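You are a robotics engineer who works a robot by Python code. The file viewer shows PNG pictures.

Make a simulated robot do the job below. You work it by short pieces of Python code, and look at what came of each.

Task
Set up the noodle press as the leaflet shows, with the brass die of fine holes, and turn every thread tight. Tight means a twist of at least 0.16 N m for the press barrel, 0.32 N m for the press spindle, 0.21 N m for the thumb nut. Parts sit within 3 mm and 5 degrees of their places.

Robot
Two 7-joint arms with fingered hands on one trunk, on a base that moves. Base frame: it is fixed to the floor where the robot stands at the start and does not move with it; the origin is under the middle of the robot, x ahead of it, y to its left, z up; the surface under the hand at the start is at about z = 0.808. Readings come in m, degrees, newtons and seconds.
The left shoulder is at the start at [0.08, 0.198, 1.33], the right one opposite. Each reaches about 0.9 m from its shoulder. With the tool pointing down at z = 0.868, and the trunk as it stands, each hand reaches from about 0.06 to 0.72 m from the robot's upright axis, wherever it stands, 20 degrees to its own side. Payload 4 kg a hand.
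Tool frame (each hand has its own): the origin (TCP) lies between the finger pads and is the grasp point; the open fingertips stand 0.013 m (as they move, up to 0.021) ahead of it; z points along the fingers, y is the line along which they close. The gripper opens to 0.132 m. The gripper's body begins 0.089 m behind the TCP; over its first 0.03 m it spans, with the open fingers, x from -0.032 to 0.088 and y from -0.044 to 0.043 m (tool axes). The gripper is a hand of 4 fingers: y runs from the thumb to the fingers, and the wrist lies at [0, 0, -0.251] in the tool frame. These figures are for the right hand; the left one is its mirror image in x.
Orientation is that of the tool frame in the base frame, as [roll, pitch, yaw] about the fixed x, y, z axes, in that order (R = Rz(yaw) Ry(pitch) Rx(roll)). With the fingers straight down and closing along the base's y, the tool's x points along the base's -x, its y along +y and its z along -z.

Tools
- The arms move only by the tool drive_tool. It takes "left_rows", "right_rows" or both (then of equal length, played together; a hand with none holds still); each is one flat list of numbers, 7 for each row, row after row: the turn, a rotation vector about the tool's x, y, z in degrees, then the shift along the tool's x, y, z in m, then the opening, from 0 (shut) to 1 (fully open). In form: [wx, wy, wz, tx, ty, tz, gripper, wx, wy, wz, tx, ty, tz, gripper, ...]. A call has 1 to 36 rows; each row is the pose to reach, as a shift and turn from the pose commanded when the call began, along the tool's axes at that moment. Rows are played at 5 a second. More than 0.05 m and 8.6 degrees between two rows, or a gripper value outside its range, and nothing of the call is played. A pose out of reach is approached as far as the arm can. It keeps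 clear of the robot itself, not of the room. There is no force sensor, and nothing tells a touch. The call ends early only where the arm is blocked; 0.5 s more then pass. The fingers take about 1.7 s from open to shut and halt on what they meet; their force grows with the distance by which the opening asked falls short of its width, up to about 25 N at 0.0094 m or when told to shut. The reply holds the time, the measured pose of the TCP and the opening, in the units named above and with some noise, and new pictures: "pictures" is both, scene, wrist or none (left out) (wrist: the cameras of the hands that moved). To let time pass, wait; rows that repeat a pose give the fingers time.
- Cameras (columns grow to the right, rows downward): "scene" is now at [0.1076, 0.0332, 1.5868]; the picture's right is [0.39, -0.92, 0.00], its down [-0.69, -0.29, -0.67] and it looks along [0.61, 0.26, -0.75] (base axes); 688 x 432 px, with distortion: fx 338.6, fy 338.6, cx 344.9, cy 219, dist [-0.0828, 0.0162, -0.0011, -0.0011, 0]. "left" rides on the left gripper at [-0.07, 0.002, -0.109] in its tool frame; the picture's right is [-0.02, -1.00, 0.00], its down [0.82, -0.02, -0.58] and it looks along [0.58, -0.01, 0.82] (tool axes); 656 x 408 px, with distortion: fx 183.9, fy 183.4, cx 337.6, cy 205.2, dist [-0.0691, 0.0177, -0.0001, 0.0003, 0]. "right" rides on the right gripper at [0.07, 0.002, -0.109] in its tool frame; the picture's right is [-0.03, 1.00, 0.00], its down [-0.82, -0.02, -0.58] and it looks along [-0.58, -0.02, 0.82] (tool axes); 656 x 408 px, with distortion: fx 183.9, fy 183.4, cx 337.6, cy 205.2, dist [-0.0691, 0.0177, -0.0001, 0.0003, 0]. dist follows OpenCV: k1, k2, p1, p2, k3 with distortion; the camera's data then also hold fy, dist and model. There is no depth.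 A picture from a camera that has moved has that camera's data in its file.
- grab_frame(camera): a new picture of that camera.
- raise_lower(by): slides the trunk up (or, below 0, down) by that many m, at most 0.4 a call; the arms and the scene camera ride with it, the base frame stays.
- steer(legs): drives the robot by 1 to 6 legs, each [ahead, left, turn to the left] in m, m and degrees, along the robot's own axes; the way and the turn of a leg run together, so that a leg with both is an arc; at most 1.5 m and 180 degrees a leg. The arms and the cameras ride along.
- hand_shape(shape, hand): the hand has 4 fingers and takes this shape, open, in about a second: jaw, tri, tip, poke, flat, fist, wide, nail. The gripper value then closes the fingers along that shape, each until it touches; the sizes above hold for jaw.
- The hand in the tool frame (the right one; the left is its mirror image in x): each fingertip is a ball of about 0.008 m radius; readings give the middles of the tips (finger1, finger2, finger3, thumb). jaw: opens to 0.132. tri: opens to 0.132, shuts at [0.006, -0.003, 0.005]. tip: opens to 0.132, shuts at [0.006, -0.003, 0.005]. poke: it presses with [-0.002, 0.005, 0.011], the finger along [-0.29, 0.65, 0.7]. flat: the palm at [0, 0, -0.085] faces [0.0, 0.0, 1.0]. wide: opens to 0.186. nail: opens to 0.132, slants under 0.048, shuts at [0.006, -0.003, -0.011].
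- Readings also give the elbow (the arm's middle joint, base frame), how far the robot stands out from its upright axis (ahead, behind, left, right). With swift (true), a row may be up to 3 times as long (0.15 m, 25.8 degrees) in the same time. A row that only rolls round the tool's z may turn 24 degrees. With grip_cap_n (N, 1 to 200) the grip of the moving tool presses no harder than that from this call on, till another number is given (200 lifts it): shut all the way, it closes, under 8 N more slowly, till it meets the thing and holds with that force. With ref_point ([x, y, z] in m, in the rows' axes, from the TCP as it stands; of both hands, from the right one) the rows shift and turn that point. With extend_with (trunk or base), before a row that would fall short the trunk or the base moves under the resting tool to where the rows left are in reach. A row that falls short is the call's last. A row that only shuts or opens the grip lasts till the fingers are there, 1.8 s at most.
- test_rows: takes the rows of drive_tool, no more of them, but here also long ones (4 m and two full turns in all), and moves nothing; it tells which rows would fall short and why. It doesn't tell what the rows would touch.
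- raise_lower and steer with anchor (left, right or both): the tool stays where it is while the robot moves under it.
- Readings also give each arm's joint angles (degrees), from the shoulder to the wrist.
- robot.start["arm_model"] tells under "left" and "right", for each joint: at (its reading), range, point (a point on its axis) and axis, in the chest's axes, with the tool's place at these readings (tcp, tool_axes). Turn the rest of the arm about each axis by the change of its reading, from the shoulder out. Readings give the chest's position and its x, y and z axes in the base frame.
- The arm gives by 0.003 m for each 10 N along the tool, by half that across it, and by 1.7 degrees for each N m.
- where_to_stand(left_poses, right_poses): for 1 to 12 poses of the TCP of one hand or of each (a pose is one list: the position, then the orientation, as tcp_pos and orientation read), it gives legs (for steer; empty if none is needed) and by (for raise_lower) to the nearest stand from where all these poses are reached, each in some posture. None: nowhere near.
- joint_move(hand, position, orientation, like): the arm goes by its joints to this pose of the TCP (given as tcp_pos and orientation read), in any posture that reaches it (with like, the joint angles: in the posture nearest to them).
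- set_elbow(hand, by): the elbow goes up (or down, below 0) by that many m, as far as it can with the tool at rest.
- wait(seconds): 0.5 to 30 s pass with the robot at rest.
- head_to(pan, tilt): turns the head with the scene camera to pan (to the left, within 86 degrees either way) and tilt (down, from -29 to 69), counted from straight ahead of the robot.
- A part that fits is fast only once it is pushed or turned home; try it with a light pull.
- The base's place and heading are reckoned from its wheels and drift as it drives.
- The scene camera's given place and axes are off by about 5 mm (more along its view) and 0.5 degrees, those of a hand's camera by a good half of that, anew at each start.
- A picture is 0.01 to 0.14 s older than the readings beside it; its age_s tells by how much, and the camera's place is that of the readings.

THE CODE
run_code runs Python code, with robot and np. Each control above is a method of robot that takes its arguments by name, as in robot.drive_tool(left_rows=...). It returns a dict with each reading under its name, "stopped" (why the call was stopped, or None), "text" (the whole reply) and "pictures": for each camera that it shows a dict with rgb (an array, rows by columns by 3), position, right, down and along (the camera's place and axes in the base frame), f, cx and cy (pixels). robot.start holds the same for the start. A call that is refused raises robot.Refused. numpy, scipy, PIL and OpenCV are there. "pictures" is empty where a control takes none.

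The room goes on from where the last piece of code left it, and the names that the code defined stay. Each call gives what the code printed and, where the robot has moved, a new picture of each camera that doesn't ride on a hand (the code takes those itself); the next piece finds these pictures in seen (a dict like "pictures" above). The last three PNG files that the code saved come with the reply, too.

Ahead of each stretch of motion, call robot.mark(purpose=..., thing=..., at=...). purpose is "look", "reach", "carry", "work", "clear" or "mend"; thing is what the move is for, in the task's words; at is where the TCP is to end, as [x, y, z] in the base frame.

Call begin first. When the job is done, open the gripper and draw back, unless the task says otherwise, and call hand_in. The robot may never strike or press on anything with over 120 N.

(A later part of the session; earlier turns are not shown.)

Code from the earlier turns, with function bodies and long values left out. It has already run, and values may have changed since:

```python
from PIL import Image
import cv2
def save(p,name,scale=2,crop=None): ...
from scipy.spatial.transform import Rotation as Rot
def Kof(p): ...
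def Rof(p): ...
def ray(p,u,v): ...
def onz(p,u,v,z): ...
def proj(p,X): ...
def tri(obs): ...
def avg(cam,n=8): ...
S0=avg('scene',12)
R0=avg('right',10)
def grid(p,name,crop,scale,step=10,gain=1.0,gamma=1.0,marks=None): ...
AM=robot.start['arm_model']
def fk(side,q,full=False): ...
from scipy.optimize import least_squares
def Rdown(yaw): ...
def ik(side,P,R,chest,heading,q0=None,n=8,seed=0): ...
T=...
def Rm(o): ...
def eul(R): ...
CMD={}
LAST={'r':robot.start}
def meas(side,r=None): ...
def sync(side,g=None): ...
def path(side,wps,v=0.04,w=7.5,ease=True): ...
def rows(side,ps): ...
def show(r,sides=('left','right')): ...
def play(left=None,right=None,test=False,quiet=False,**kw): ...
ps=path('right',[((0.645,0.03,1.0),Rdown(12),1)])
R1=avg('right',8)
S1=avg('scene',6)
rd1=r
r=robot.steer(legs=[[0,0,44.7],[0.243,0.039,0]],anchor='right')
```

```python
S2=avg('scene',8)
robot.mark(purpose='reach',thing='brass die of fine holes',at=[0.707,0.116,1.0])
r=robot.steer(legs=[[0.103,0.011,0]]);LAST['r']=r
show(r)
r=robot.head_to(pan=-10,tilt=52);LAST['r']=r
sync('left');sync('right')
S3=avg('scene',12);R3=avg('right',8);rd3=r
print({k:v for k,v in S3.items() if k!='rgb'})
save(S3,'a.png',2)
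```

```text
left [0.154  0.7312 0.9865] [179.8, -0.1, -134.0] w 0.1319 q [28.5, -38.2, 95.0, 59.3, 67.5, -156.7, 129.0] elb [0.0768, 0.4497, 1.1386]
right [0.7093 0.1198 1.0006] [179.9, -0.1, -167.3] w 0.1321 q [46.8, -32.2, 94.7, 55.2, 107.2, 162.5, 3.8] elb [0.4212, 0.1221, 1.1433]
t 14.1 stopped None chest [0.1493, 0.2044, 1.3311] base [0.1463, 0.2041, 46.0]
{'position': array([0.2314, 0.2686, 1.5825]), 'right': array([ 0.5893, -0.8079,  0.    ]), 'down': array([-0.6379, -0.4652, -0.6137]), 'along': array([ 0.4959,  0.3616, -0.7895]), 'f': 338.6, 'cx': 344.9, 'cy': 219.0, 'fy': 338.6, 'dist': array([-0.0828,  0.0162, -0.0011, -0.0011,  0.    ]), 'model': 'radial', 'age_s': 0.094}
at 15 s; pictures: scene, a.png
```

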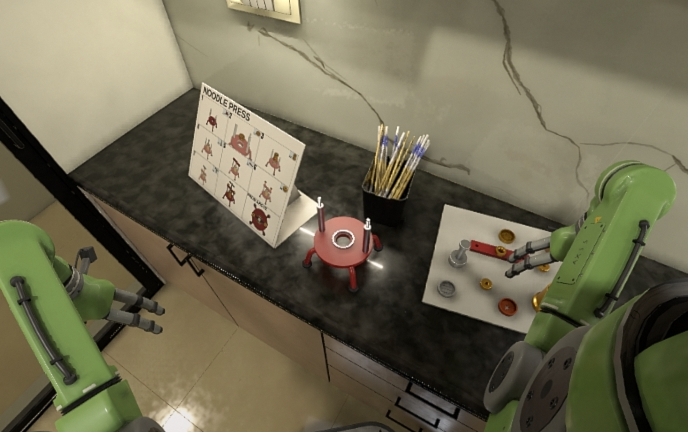

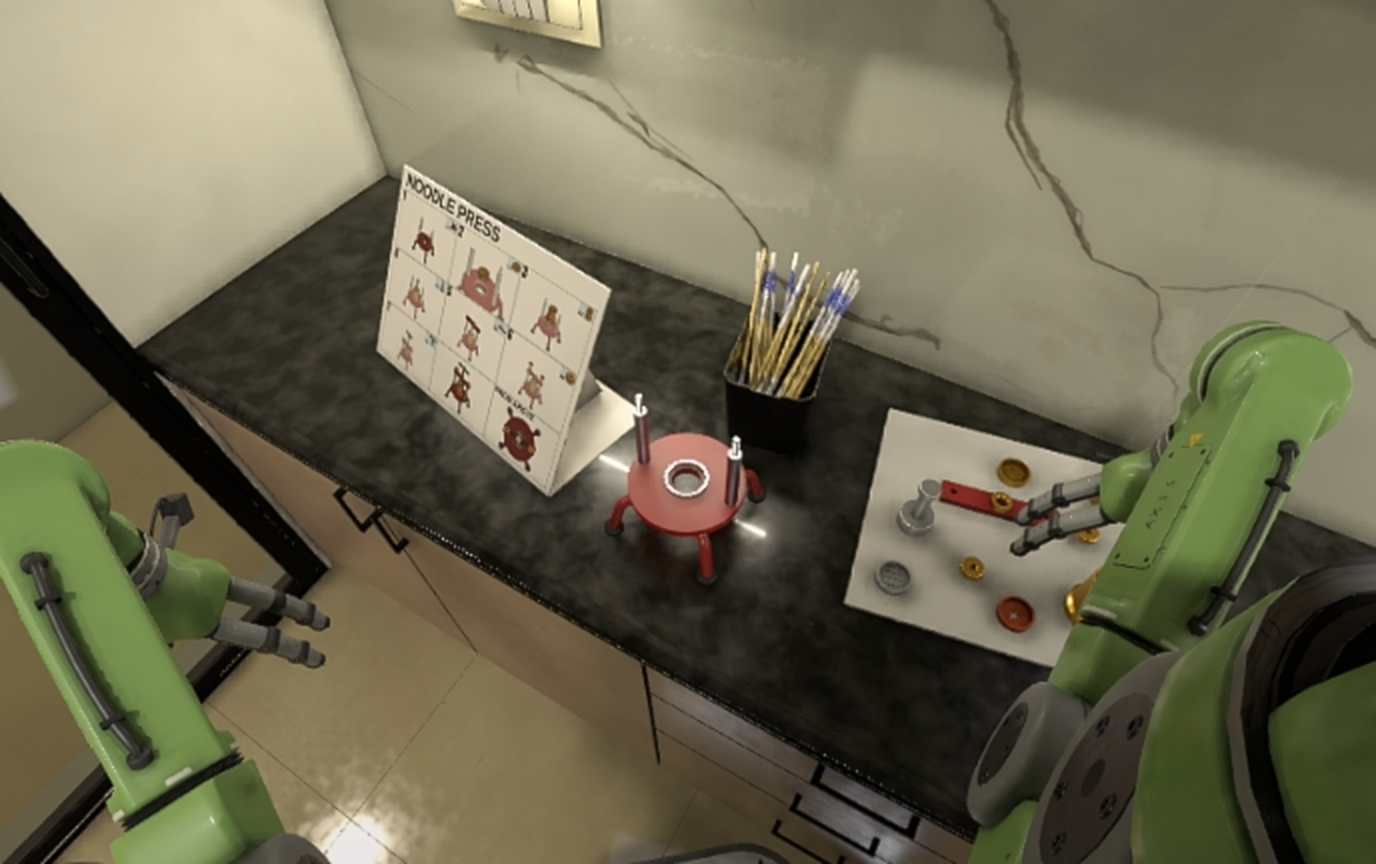

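```python
S3=avg('scene',24)
def rect(p,quad,W,H,name):
    q=cv2.undistortPoints(np.array(quad,float)[:,None],Kof(p),np.array(p['dist']))[:,0]
    Hm=cv2.getPerspectiveTransform(np.float32([[0,0],[W,0],[W,H],[0,H]]),np.float32(q))
    xx,yy=np.meshgrid(np.arange(W),np.arange(H));pts=np.stack([xx,yy,np.ones_like(xx)],-1).reshape(-1,3)@Hm.T
    uv,_=cv2.projectPoints(pts.astype(float),np.zeros(3),np.zeros(3),Kof(p),np.array(p['dist'],float)) if False else (None,None)
    n=pts[:,:2]/pts[:,2:];r2=(n**2).sum(1);k=p['dist'];n=n*(1+k[0]*r2+k[1]*r2**2)[:,None]
    mx=(n[:,0]*p['f']+p['cx']).reshape(H,W).astype(np.float32);my=(n[:,1]*p['fy']+p['cy']).reshape(H,W).astype(np.float32)
    im=cv2.remap(p['rgb'],mx,my,cv2.INTER_LANCZOS4);Image.fromarray(im).save(name)
rect(S3,[(202,82),(305,144),(274,246),(188,175)],1200,1000,'a.png')
grid(S3,'b.png',(290,185,400,300),9)
grid(R3,'c.png',(230,80,656,320),3.4,20)
```

```text
at 15 s; pictures: a.png, b.png, c.png
```

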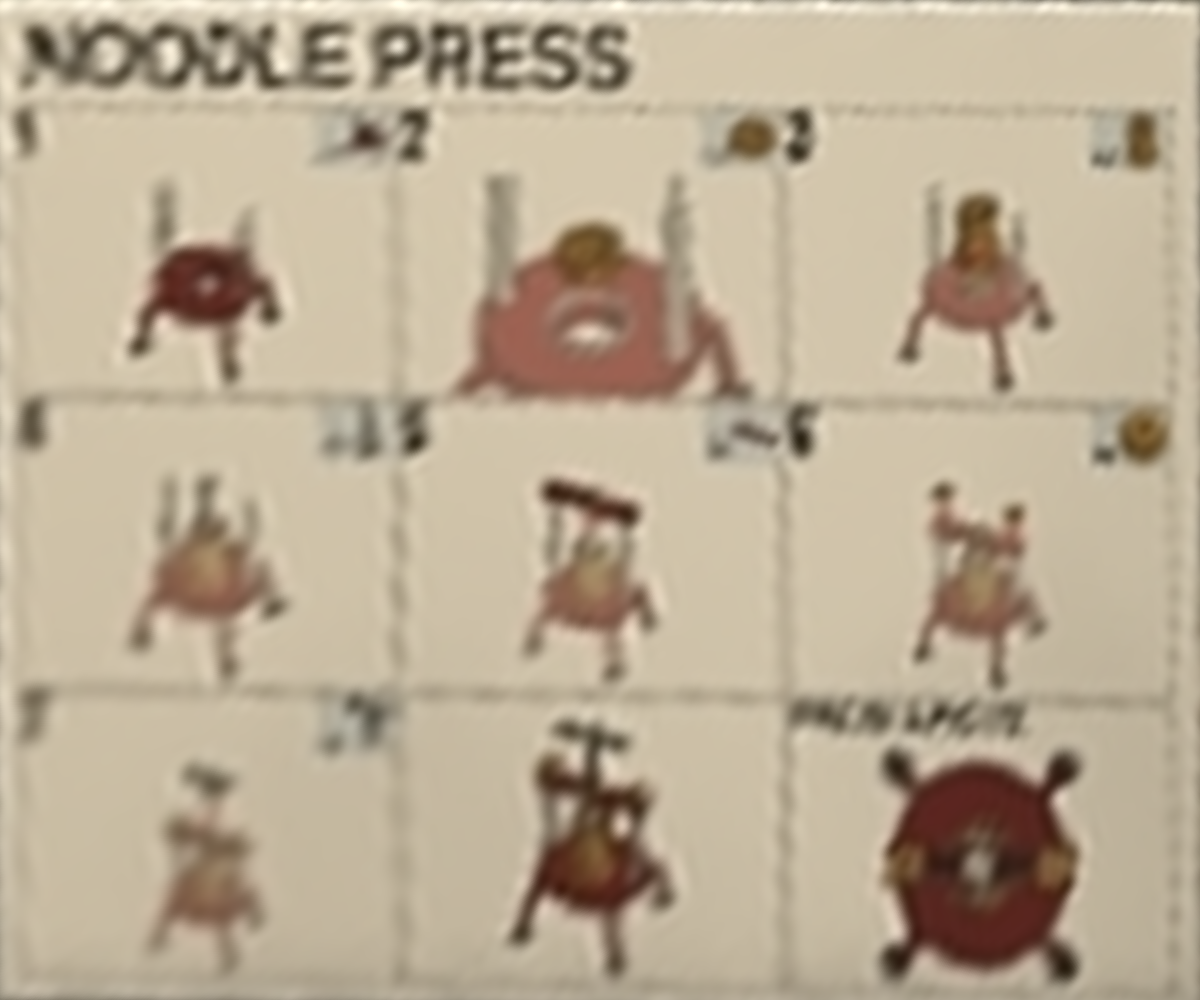

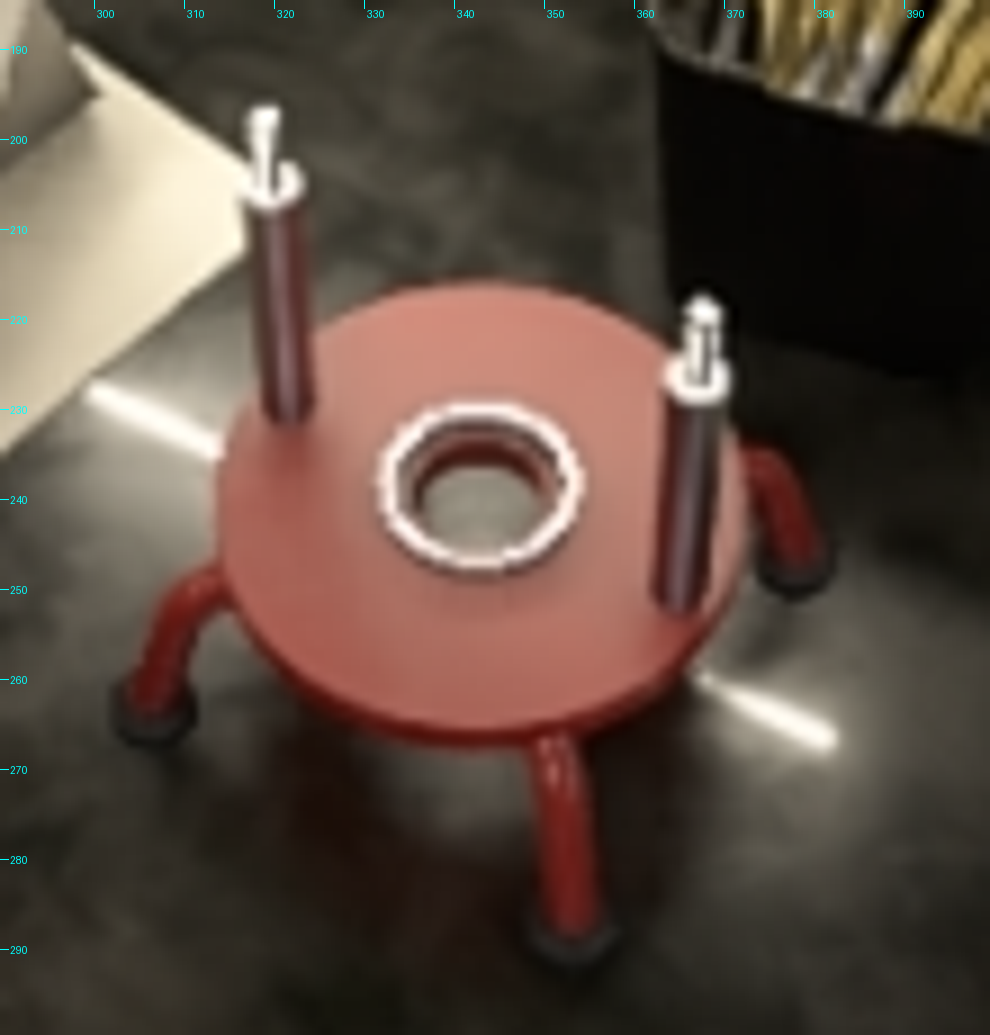

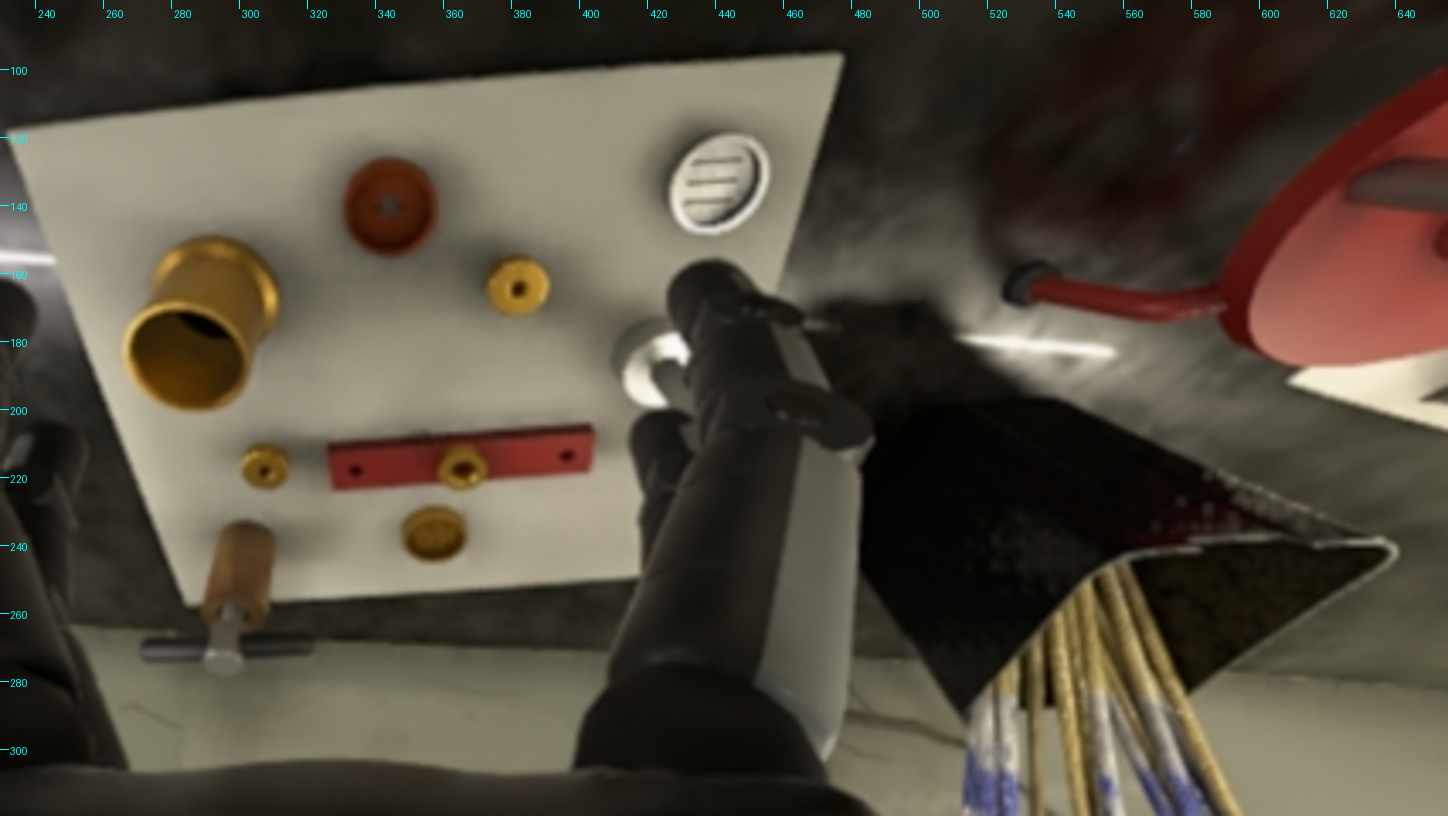

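```python
grid(S3,'a.png',(415,195,560,340),8)
grid(S2,'b.png',(415,200,688,432),5)
grid(S1,'c.png',(315,160,470,260),8)
```

```text
at 15 s; pictures: a.png, b.png, c.png
```

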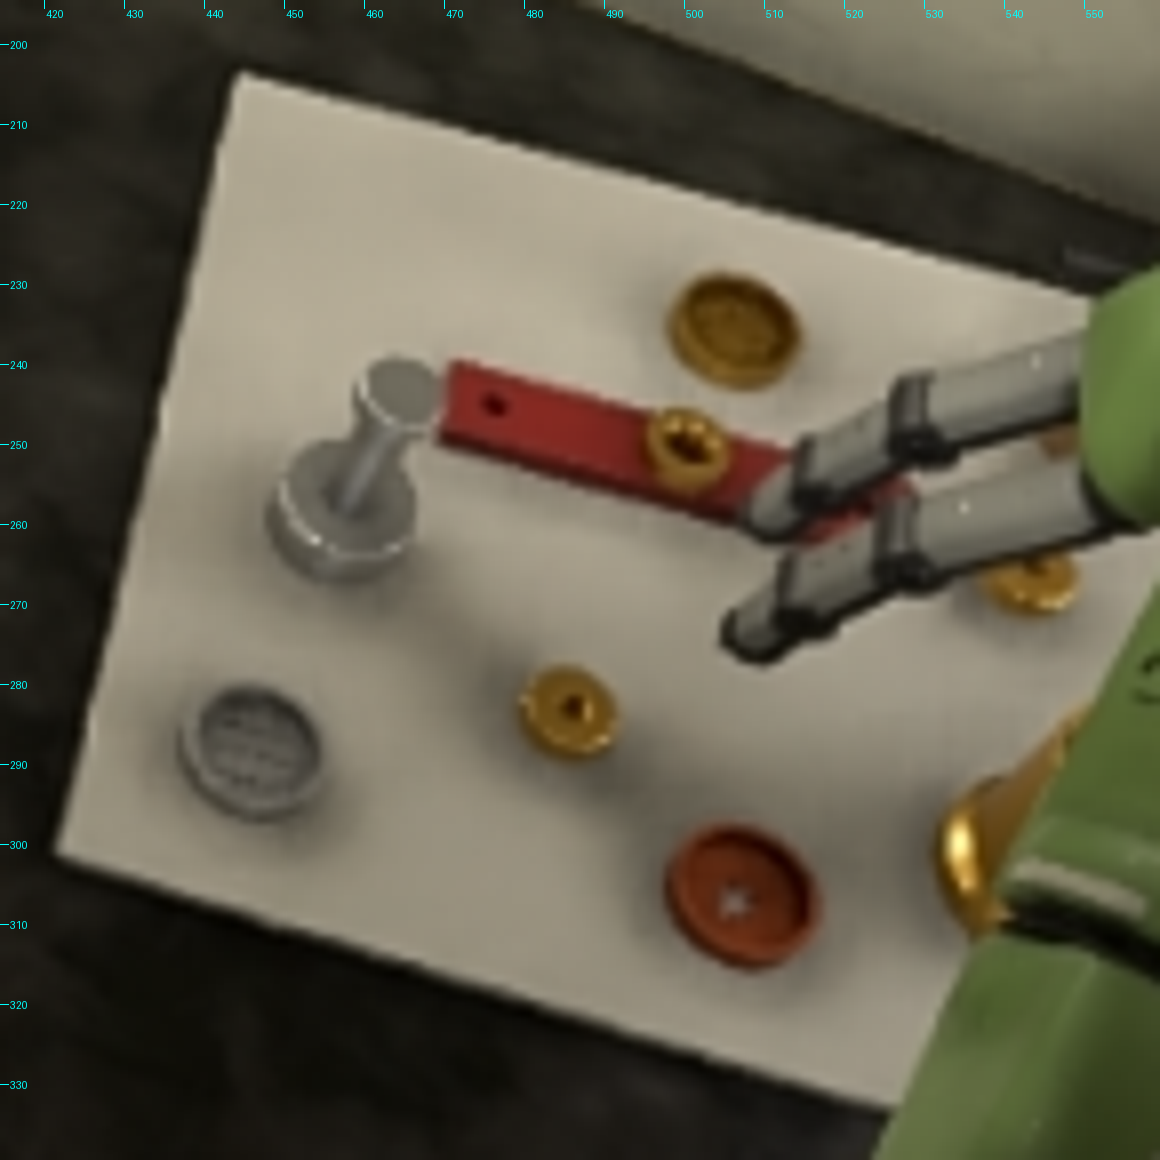

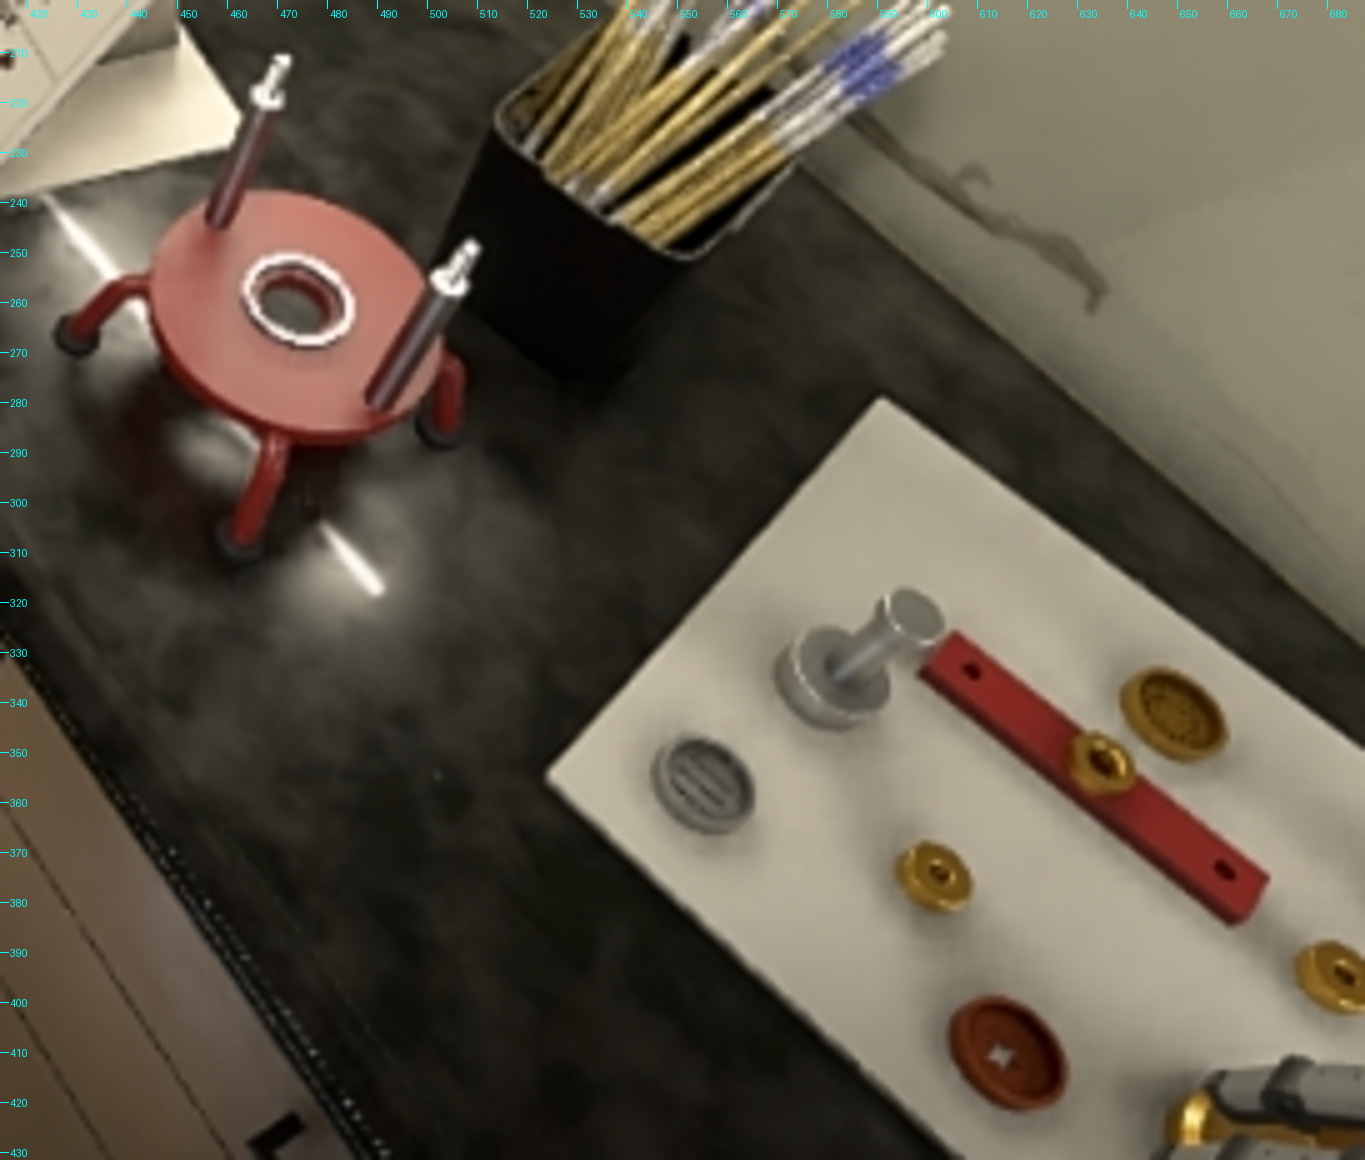

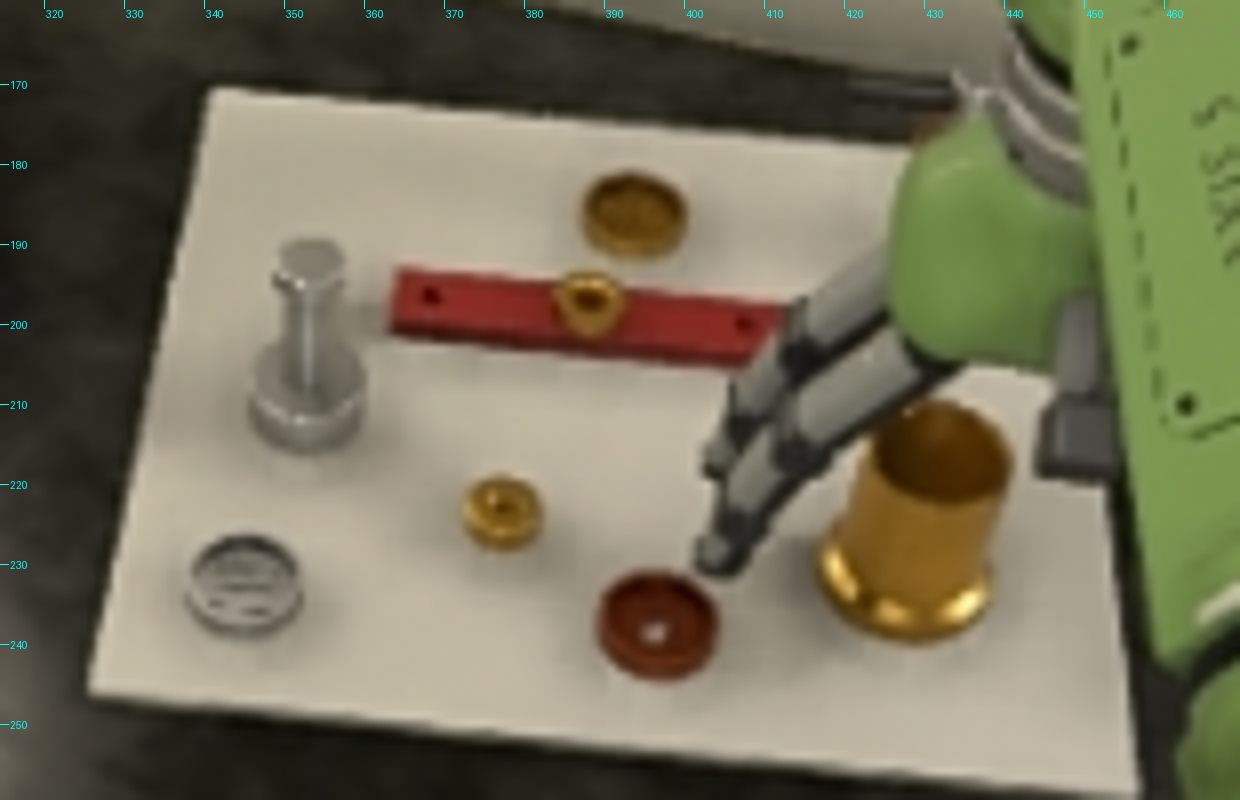

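```python
def U(x,y,c,s): return (x/s+c[0]-.5,y/s+c[1]-.5)
V={'S0':(S0,'scene',0),'S1':(S1,'scene',0),'S2':(S2,'scene',1),'S3':(S3,'scene',2),'R0':(R0,'right',0),'R1':(R1,'right',0),'R3':(R3,'right',2)}
OB=[]
def add(v,c,s,**pts):
    for k,(x,y) in pts.items(): OB.append((v,k,*U(x,y,c,s)))
add('S3',(415,195),8,D=(238,70),A=(53,855),pist=(401,393),hL=(494,404),boss=(689,442),nut1=(573,706),star=(735,903),brass=(736,324),steel=(254,745),red=(745,891))
add('S3',(290,185),9,tipL=(264,117),tipR=(704,307),shL=(273,183),shR=(697,377),col=(481,486),fNL=(154,712),fNR=(573,932),fFR=(795,562))
add('S2',(415,200),5,D=(881,395),A=(544,776),pist=(913,616),hL=(972,670),hR=(1224,871),boss=(1104,761),nut1=(939,873),nut2=(1344,973),star=(1001,1056),brass=(1176,710),steel=(706,781),red=(1011,1051),tipL=(282,61),tipR=(472,246),shL=(267,97),shR=(450,281),col=(298,301),fNL=(77,335),fNR=(241,540),fFR=(440,427))
add('S1',(315,160),8,D=(210,87),A=(88,694),pist=(311,260),hL=(431,295),hR=(745,324),boss=(590,298),nut1=(503,507),star=(655,631),brass=(635,207),steel=(245,578),red=(660,617),bar=(941,451))
add('S0',(320,160),8,D=(169,87),A=(47,692),C=(1030,160),pist=(270,259),hL=(391,294),hR=(706,322),boss=(550,296),nut1=(463,503),nut2=(843,344),star=(615,629),brass=(595,205),steel=(205,576),red=(619,615),bar=(900,449),spin=(940,82))
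add('S0',(220,100),7,tipR=(301,548),shR=(314,599),fFR=(465,776))
add('R0',(310,110),4,A=(803,305),B=(55,483),C=(196,774),star=(391,483),red=(393,489),hR=(365,664),bar=(256,668),pist=(732,658),fFR=(1036,419),fNR=(1272,165))
add('R1',(250,130),4,A=(994,75),B=(138,142),C=(258,585),star=(527,215),red=(530,221),nut1=(654,297),nut2=(370,459),hR=(463,460),boss=(576,461),brass=(534,520),bar=(337,387),spin=(333,660),fFR=(1171,277))
add('R3',(230,80),3.4,A=(844,52),B=(5,130),C=(186,607),star=(389,205),red=(391,209),nut1=(519,289),nut2=(264,470),hR=(356,470),hL=(567,455),boss=(464,470),brass=(435,537),bar=(188,357),spin=(225,660),steel=(722,185),fFR=(1030,283))
TIPS=[('S3',rd3,'right',0,U(756,634,(415,195),8)),('S3',rd3,'right',1,U(774,514,(415,195),8)),('S1',rd1,'right',0,U(717,553,(315,160),8))]
def tipw(r,side,i):
    P_,R_=meas(side,r);return P_+R_@np.array(r[side+'_fingertips'][i])
def corr(p,cal,drift=None):
    q=dict(p);R_=Rof(p);o=np.array(p['position'])+R_@cal[3:6];R_=R_@Rot.from_rotvec(cal[:3]).as_matrix()
    if drift is not None:
        Rz=Rot.from_rotvec([0,0,drift[2]]).as_matrix();c=np.array([.146,.204,0]);o=c+Rz@(o-c)+[drift[0],drift[1],0];R_=Rz@R_
    q['position']=o;q['right'],q['down'],q['along']=R_.T;return q
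names=sorted({o[1] for o in OB})
X0=[]
for n in names:
    o=[(V[v][0],u,w) for v,k,u,w in OB if k==n];X0.append(tri(o)[0])
def unpack(x):
    cal={'scene':x[:6],'right':x[6:12]};dr={0:x[12:15],1:x[15:18],2:None}
    per=x[18:18+3*len(V)].reshape(-1,3)
    X=dict(zip(names,x[18+3*len(V):].reshape(-1,3)))
    C={k:corr(p,cal[c]+np.r_[per[i],0,0,0],dr[g]) for i,(k,(p,c,g)) in enumerate(V.items())}
    return cal,dr,per,X,C
def res(x):
    cal,dr,per,X,C=unpack(x)
    r=[(proj(C[v],X[k])-[u,w])/.35 for v,k,u,w in OB]
    for v,rd,side,i,uv in TIPS: r.append((proj(corr(V[v][0],cal['scene']),tipw(rd,side,i))-uv)/1.0)
    r+=[cal['scene'][:3]/.007,cal['scene'][3:]/[.004,.004,.007],cal['right'][:3]/.004,cal['right'][3:]/.0025,dr[0]/[.008,.008,.015],dr[1]/[.004,.004,.008],per.ravel()/.0015]
    r.append(np.array([X[k][2]-X['A'][2] for k in 'BCD'])/.0003);r.append([(X['A'][2]-.811)/.004,(X['hL'][2]-X['hR'][2])/.0002,(X['nut1'][2]-X['nut2'][2])/.0002,(X['tipL'][2]-X['tipR'][2])/.0002,(X['shL'][2]-X['shR'][2])/.0002])
    r.append((X['tipL']-X['shL'])[:2]/.0003);r.append((X['tipR']-X['shR'])[:2]/.0003);r.append(((X['tipL']+X['tipR'])/2-X['col'])[:2]/.0003)
    r.append([(X['fNL'][2]-X['fNR'][2])/.0005,(X['fFR'][2]-X['fNR'][2])/.0005])
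    return np.concatenate(r)
s=least_squares(res,np.r_[np.zeros(18+3*len(V)),np.ravel(X0)],loss='soft_l1',x_scale=.003)
cal,dr,per,X,C=unpack(s.x)
print(cal,dr,np.degrees(per))
for k in names: print(k,X[k])
rr=s.fun[:2*len(OB)].reshape(-1,2)*.35
print(np.sqrt((rr**2).mean()),[(o[0],o[1],e.round(1)) for o,e in zip(OB,rr) if np.abs(e).max()>.8],s.fun[2*len(OB):2*len(OB)+6])
print(np.linalg.norm(X['hL']-X['hR']),np.linalg.norm(X['tipL']-X['tipR']))
```

```text
{'scene': array([-0.0063,  0.0011,  0.0023,  0.003 ,  0.0028,  0.0009]), 'right': array([-0.0018,  0.0138, -0.0026,  0.0001,  0.0024, -0.0016])} {0: array([-0.0028,  0.0005,  0.0102]), 1: array([-0.0003,  0.0005, -0.0002]), 2: None} [[-0.0317  0.0102 -0.0501]
 [-0.0349  0.0081  0.0166]
 [-0.0071 -0.0284  0.0255]
 [ 0.015   0.0016  0.0232]
 [ 0.0459 -0.0202 -0.0057]
 [-0.0657 -0.0092 -0.0263]
 [-0.0016  0.0831  0.0135]]
A [0.6129 0.3124 0.8126]
B [ 0.719  -0.0425  0.8126]
C [1.0364 0.0513 0.8126]
D [0.9297 0.406  0.8126]
bar [0.777  0.0587 0.8862]
boss [0.8523 0.2081 0.834 ]
brass [0.9205 0.2108 0.8218]
col [0.6125 0.5479 0.8827]
fFR [0.6842 0.4837 0.8129]
fNL [0.5317 0.6064 0.8134]
fNR [0.5469 0.4692 0.8134]
hL [0.8354 0.2677 0.8265]
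hR [0.8701 0.1485 0.8264]
nut1 [0.7407 0.2032 0.8306]
nut2 [0.877  0.0956 0.8306]
pist [0.7648 0.2923 0.8982]
red [0.7183 0.1348 0.8224]
shL [0.6054 0.6093 0.9766]
shR [0.6195 0.4864 0.9766]
spin [0.9529 0.0904 0.9076]
star [0.7181 0.1347 0.8161]
steel [0.6745 0.279  0.8255]
tipL [0.6054 0.6093 1.0029]
tipR [0.6196 0.4864 1.0029]
0.19804676628986434 [] [ 0.1733 -0.4149  0.0641  0.011  -0.0228 -0.7608]
0.12414763278257183 0.1237250625974599
at 15 s; pictures: none, as the robot has not moved
```

```python
CAL={'scene':cal['scene'].copy(),'right':cal['right'].copy(),'left':np.zeros(6)}
XW=dict(X);CW=dict(C)
def box(P_,R_,lo,hi):
    return np.array([P_+R_@np.array([x,y,z]) for x in (lo[0],hi[0]) for y in (lo[1],hi[1]) for z in (lo[2],hi[2])])
P_,R_=meas('left',rd3)
mk=np.r_[[tipw(rd3,'left',i) for i in range(4)],[P_+R_@[-.07,.002,-.109]],box(P_,R_,(-.032,-.044,-.119),(.032,.044,-.089))]
grid(S3,'a.png',(40,230,180,350),8,marks=proj(corr(S3,CAL['scene']),mk),gamma=.7)
P_,R_=meas('left',robot.start)
mk=np.r_[[P_+R_@[-.07,.002,-.109]],box(P_,R_,(-.032,-.044,-.119),(.032,.044,-.089))]
grid(S2,'b.png',(220,180,320,310),8,gamma=.7)
grid(S3,'c.png',(350,110,450,240),8,gamma=.6)
for n,o in dict(rimNL=[(CW['S3'],362.3,187),(CW['S0'],261,162.5),(CW['R3'],639.5,241.5)],rimNR=[(CW['S3'],404,200),(CW['S0'],297,165.5),(CW['R3'],556,246)],tipR=[(CW['S3'],428.5,141),(CW['S0'],313,118)],tipL=[(CW['S3'],380,125),(CW['S0'],272,109)],leafTR=[(CW['S3'],305,144),(CW['S0'],203.5,127.5)],leafTL=[(CW['S3'],202,82),(CW['S0'],110.5,94)]).items(): print(n,tri(o))
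print(onz(CW['S3'],274,246,.81),onz(CW['S3'],188,175,.81))
```

```text
rimNL (array([0.7378, 0.58  , 0.9383]), [array([-0.8413,  0.64  ]), array([ 0.6793, -1.042 ]), array([-0.3544, -0.7552])])
rimNR (array([0.7674, 0.4722, 0.9379]), [array([-0.4185, -0.6558]), array([ 0.8052, -0.6378]), array([ 0.2147, -2.2291])])
tipR (array([0.935 , 0.5021, 0.9957]), [array([-0.6376,  0.6922]), array([ 0.4067, -0.6995])])
tipL (array([0.8991, 0.6314, 1.0144]), [array([ 0.2854, -0.2431]), array([-0.1923,  0.1979])])
leafTR (array([0.672 , 0.6986, 1.0685]), [array([-0.0382,  0.0429]), array([ 0.0459, -0.0753])])
leafTL (array([0.7114, 1.1208, 1.0673]), [array([0.022 , 0.0036]), array([ 0.014, -0.032])])
[0.5226 0.7142 0.81  ] [0.5569 1.1309 0.81  ]
at 15 s; pictures: a.png, b.png, c.png
```

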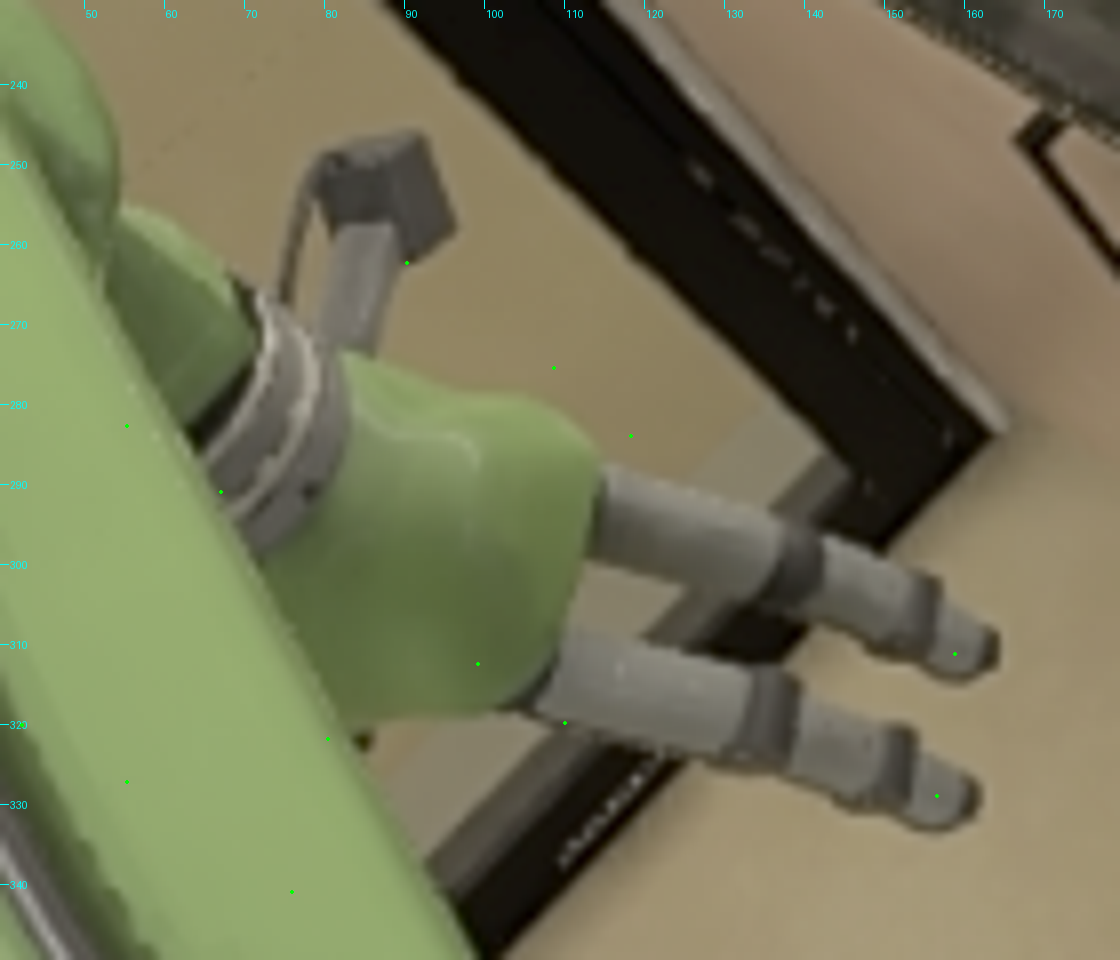

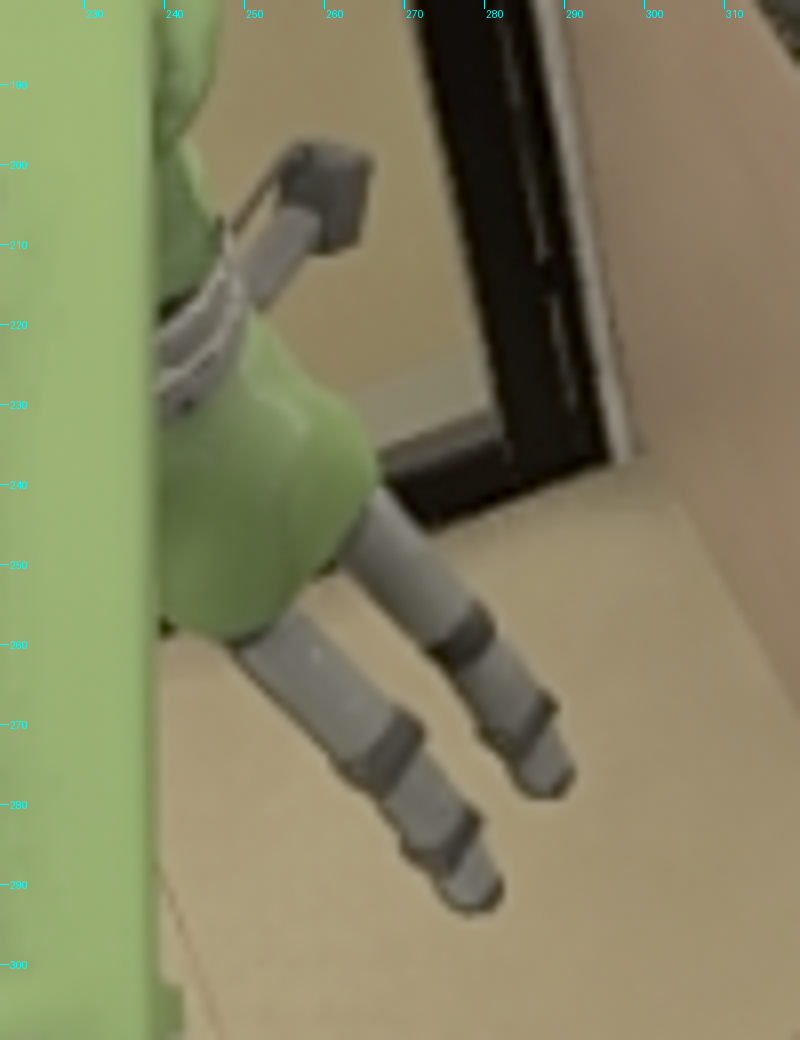

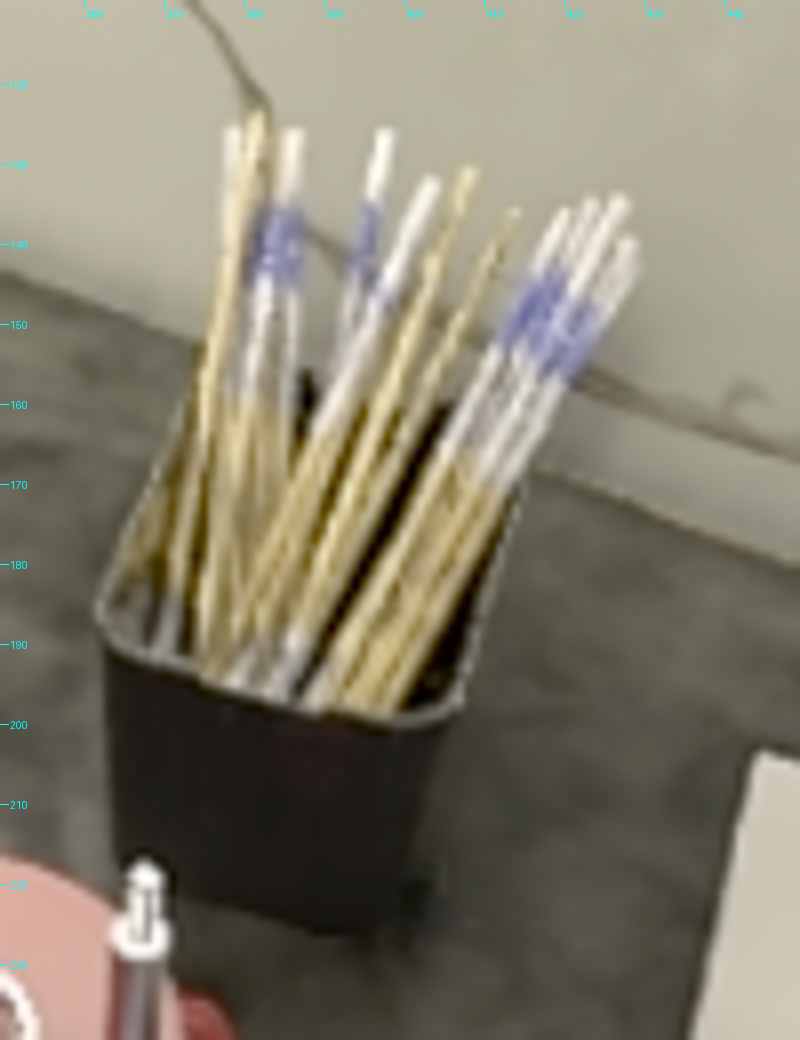

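```python
def Rside(h,tilt,yup):
    z=np.array([np.cos(np.radians(h))*np.cos(np.radians(tilt)),np.sin(np.radians(h))*np.cos(np.radians(tilt)),-np.sin(np.radians(tilt))])
    up=np.array([0,0,1.]);y=up-z*(up@z);y/=np.linalg.norm(y);y*=1 if yup else -1
    return np.stack([np.cross(y,z),y,z],1)
chest=np.array(LAST['r']['chest position'])
for yup in (0,1):
  for dz in (0,-.07):
    print(yup,dz,ik('left',(0.55,0.541,0.868),Rside(6.6,8,yup),chest+[0,0,dz],46))
pl=path('left',[((0.42,0.53,0.96),Rside(6.6,8,0),.45)],v=.03,w=7)
pr=path('right',[((0.9205,0.211,0.96),Rdown(25),.55)],v=.025)
print(len(pl),len(pr))
play(left=pl,right=pr,test=True)
pl=path('left',[((0.42,0.53,0.96),Rside(6.6,8,1),.45)],v=.03,w=7)
print(len(pl));play(left=pl,test=True);
```

```text
0 0 (np.float64(0.0007841848146177817), array([-20.1273, -32.0537,  48.7906,  53.7132, 125.3442, -25.3946,  62.9593]))
0 -0.07 (np.float64(0.0001005791662122344), array([-20.1033, -38.2603,  51.9231,  69.4559,  90.8517, -22.1926,  97.9294]))
1 0 (np.float64(0.00033068554635964155), array([-20.1388, -17.7631,  15.6455,  79.91  , 106.1958, -22.4731, -98.1599]))
1 -0.07 (np.float64(0.000224510943521819), array([-20.113 , -24.1284,  23.064 ,  90.8812,  73.3612, -24.0576, -62.4862]))
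14 10
left hand would fall short: row 12, 13, 14 (row 12: the arm would meet the robot's body; short by 0.022 m and 6.0 degrees; another posture of the arm reaches the last pose; with extend_with the robot looks for a place from which the rows are in reach)
left fingertips at the last pose, as now bent (base frame): [[0.412, 0.548, 0.887], [0.416, 0.512, 0.887], [0.436, 0.515, 1.034], [0.432, 0.55, 1.034]]
right fingertips at the last pose, as now bent (base frame): [[0.872, 0.272, 0.955], [0.905, 0.287, 0.955], [0.967, 0.153, 0.955], [0.935, 0.138, 0.955]]
21
left hand would fall short: row 9, 10, 11, 12, 13, 14, 15, 16, 17, 18, 19, 20, 21 (row 9: the arm would meet the robot's body; short by 0.009 m and 4.0 degrees; another posture of the arm reaches the last pose; with extend_with the robot looks for a place from which the rows are in reach)
left fingertips at the last pose, as now bent (base frame): [[0.436, 0.515, 1.034], [0.432, 0.55, 1.034], [0.412, 0.548, 0.887], [0.416, 0.512, 0.887]]
at 15 s; pictures: scene
```

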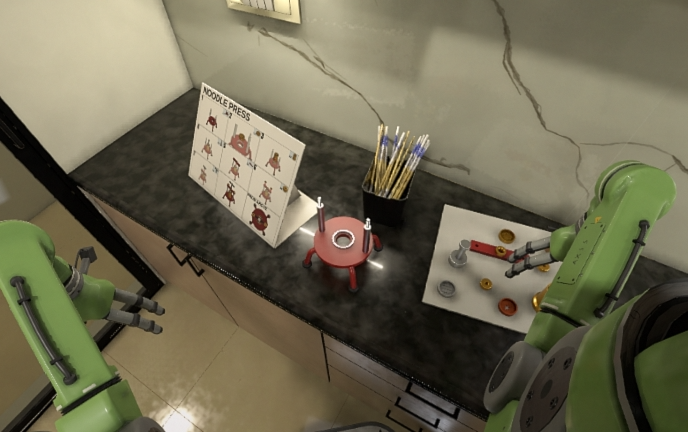

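```python
Rl=Rside(6.6,8,0)
for dz in (0.0,0.04,0.07):
    pl=path('left',[((0.485,0.533,0.878+dz),Rl,.45),((0.55,0.541,0.868+dz),Rl,.45)],v=.03,w=7)
    print(dz,len(pl));play(left=pl,test=True)
for dz in (0.0,0.04):
    pr=path('right',[((0.9205,0.211,0.93),Rdown(25),.55),((0.9205,0.211,0.826+dz),Rdown(25),.55)],v=.025)
    play(right=pr,test=True)
```

```text
0.0 17
every row is in reach
left fingertips at the last pose, as now bent (base frame): [[0.542, 0.559, 0.795], [0.546, 0.523, 0.795], [0.566, 0.526, 0.942], [0.562, 0.561, 0.942]]
0.04 17
every row is in reach
left fingertips at the last pose, as now bent (base frame): [[0.542, 0.559, 0.835], [0.546, 0.523, 0.835], [0.566, 0.526, 0.982], [0.562, 0.562, 0.982]]
0.07 17
every row is in reach
left fingertips at the last pose, as now bent (base frame): [[0.542, 0.559, 0.865], [0.546, 0.523, 0.865], [0.566, 0.526, 1.012], [0.562, 0.562, 1.012]]
every row is in reach
right fingertips at the last pose, as now bent (base frame): [[0.872, 0.272, 0.821], [0.905, 0.287, 0.821], [0.967, 0.153, 0.821], [0.935, 0.138, 0.821]]
every row is in reach
right fingertips at the last pose, as now bent (base frame): [[0.872, 0.272, 0.861], [0.905, 0.287, 0.861], [0.967, 0.153, 0.861], [0.935, 0.138, 0.861]]
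at 15 s; pictures: scene
```

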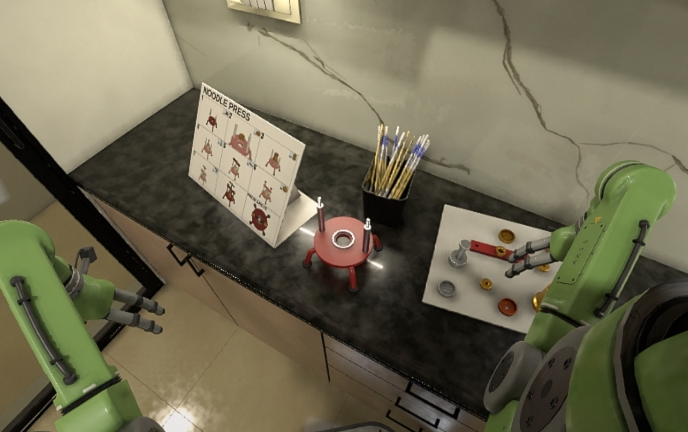

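```python
robot.mark(purpose='reach',thing='brass die of fine holes (right hand), press stand (left hand)',at=[0.9205,0.211,0.885])
pl=path('left',[((0.485,0.533,0.88),Rl,.4)],v=.03,w=7)
pr=path('right',[((0.9,0.205,0.95),Rdown(25),.55),((0.9205,0.211,0.885),Rdown(25),.5)],v=.02)
r=play(left=pl,right=pr)
def readings(n=8):
    rs=[robot.grab_frame(camera='scene') for i in range(n)]
    return rs
VIEWS={}
def snap(tag,cams=('right','left','scene'),n=8):
    out={}
    for c in cams:
        rs=[robot.grab_frame(camera=c) for i in range(n)];ps=[q['pictures'][c] for q in rs]
        p=dict(ps[-1]); p['rgb']=np.clip(np.mean([q['rgb'].astype(float) for q in ps],0)+.5,0,255).astype(np.uint8)
        for k in ['position','right','down','along']: p[k]=np.mean([q[k] for q in ps],0)
        p['cam']=c;p['rd']=LAST['r'];p['cmd']={k:list(v) for k,v in CMD.items()};p['spread']=np.std([q['position'] for q in ps],0)
        VIEWS[c[0].upper()+tag]=p;out[c]=p
    return out
o=snap('4')
print(robot.grab_frame(camera='right').keys(),o['right']['spread'])
print(r['right_fingertips'],r['left_fingertips'])
save(o['right'],'a.png',2);save(o['left'],'b.png',2)
```

```text
STOPPED time_s: 16.7
left_tcp_pos: [0.216, 0.6964, 0.9701]
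left_orientation: [-166.0, 5.5, -125.6]
left_gripper_width: 0.1057
left_shape: jaw
left_fingertips: [[-0.0177, 0.0465, 0.008], [0.018, 0.0465, 0.008], [0.0175, -0.047, 0.0078], [-0.0181, -0.0511, 0.007]]
left_joint angles: [27.7, -44.2, 93.7, 63.5, 74.7, -145.8, 134.5]
left_elbow: [0.0689, 0.4254, 1.1264]
right_tcp_pos: [0.7533, 0.1388, 0.9894]
right_orientation: [179.8, -0.8, -164.4]
right_gripper_width: 0.1047
right_shape: jaw
right_fingertips: [[0.0182, 0.0463, 0.0081], [-0.0184, 0.0465, 0.0081], [-0.0176, -0.0454, 0.0073], [0.0181, -0.0497, 0.0073]]
right_joint angles: [43.8, -16.2, 84.8, 47.6, 109.8, 159.5, 6.6]
right_elbow: [0.465, 0.1274, 1.1394]
left joints allow a turn about the tool's z of: [320.0, 0.0]
right joints allow a turn about the tool's z of: [170.0, -190.0]
trunk travel left (down, up): [-0.738, 0.102]
robot x, y, heading: [0.1462, 0.2038, 46.0]
stands out: [0.482, 0.275, 0.414, 0.554]
chest position: [0.1472, 0.201, 1.3281]
chest axes: [[0.6936, 0.7203, -0.0011], [-0.7203, 0.6936, 0.0001], [0.0009, 0.0007, 1.0]]
head pan, tilt: [-10.0, 52.1]
stopped in row 4 (right hand): the arm was blocked; the commanded pose is now the measured one
left [0.216  0.6964 0.9701] [-166.0, 5.5, -125.6] w 0.1057 q [27.7, -44.2, 93.7, 63.5, 74.7, -145.8, 134.5] elb [0.0689, 0.4254, 1.1264]
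right [0.7533 0.1388 0.9894] [179.8, -0.8, -164.4] w 0.1047 q [43.8, -16.2, 84.8, 47.6, 109.8, 159.5, 6.6] elb [0.465, 0.1274, 1.1394]
t 16.7 stopped stopped in row 4 (right hand): the arm was blocked; the commanded pose is now the measured one chest [0.1472, 0.201, 1.3281] base [0.1462, 0.2038, 46.0]
dict_keys(['stopped', 'text', 'taken', 'pictures']) [0.0004 0.0005 0.0003]
[[0.0182, 0.0463, 0.0081], [-0.0184, 0.0465, 0.0081], [-0.0176, -0.0454, 0.0073], [0.0181, -0.0497, 0.0073]] [[-0.0177, 0.0465, 0.008], [0.018, 0.0465, 0.008], [0.0175, -0.047, 0.0078], [-0.0181, -0.0511, 0.007]]
at 17 s; pictures: scene, a.png, b.png
```

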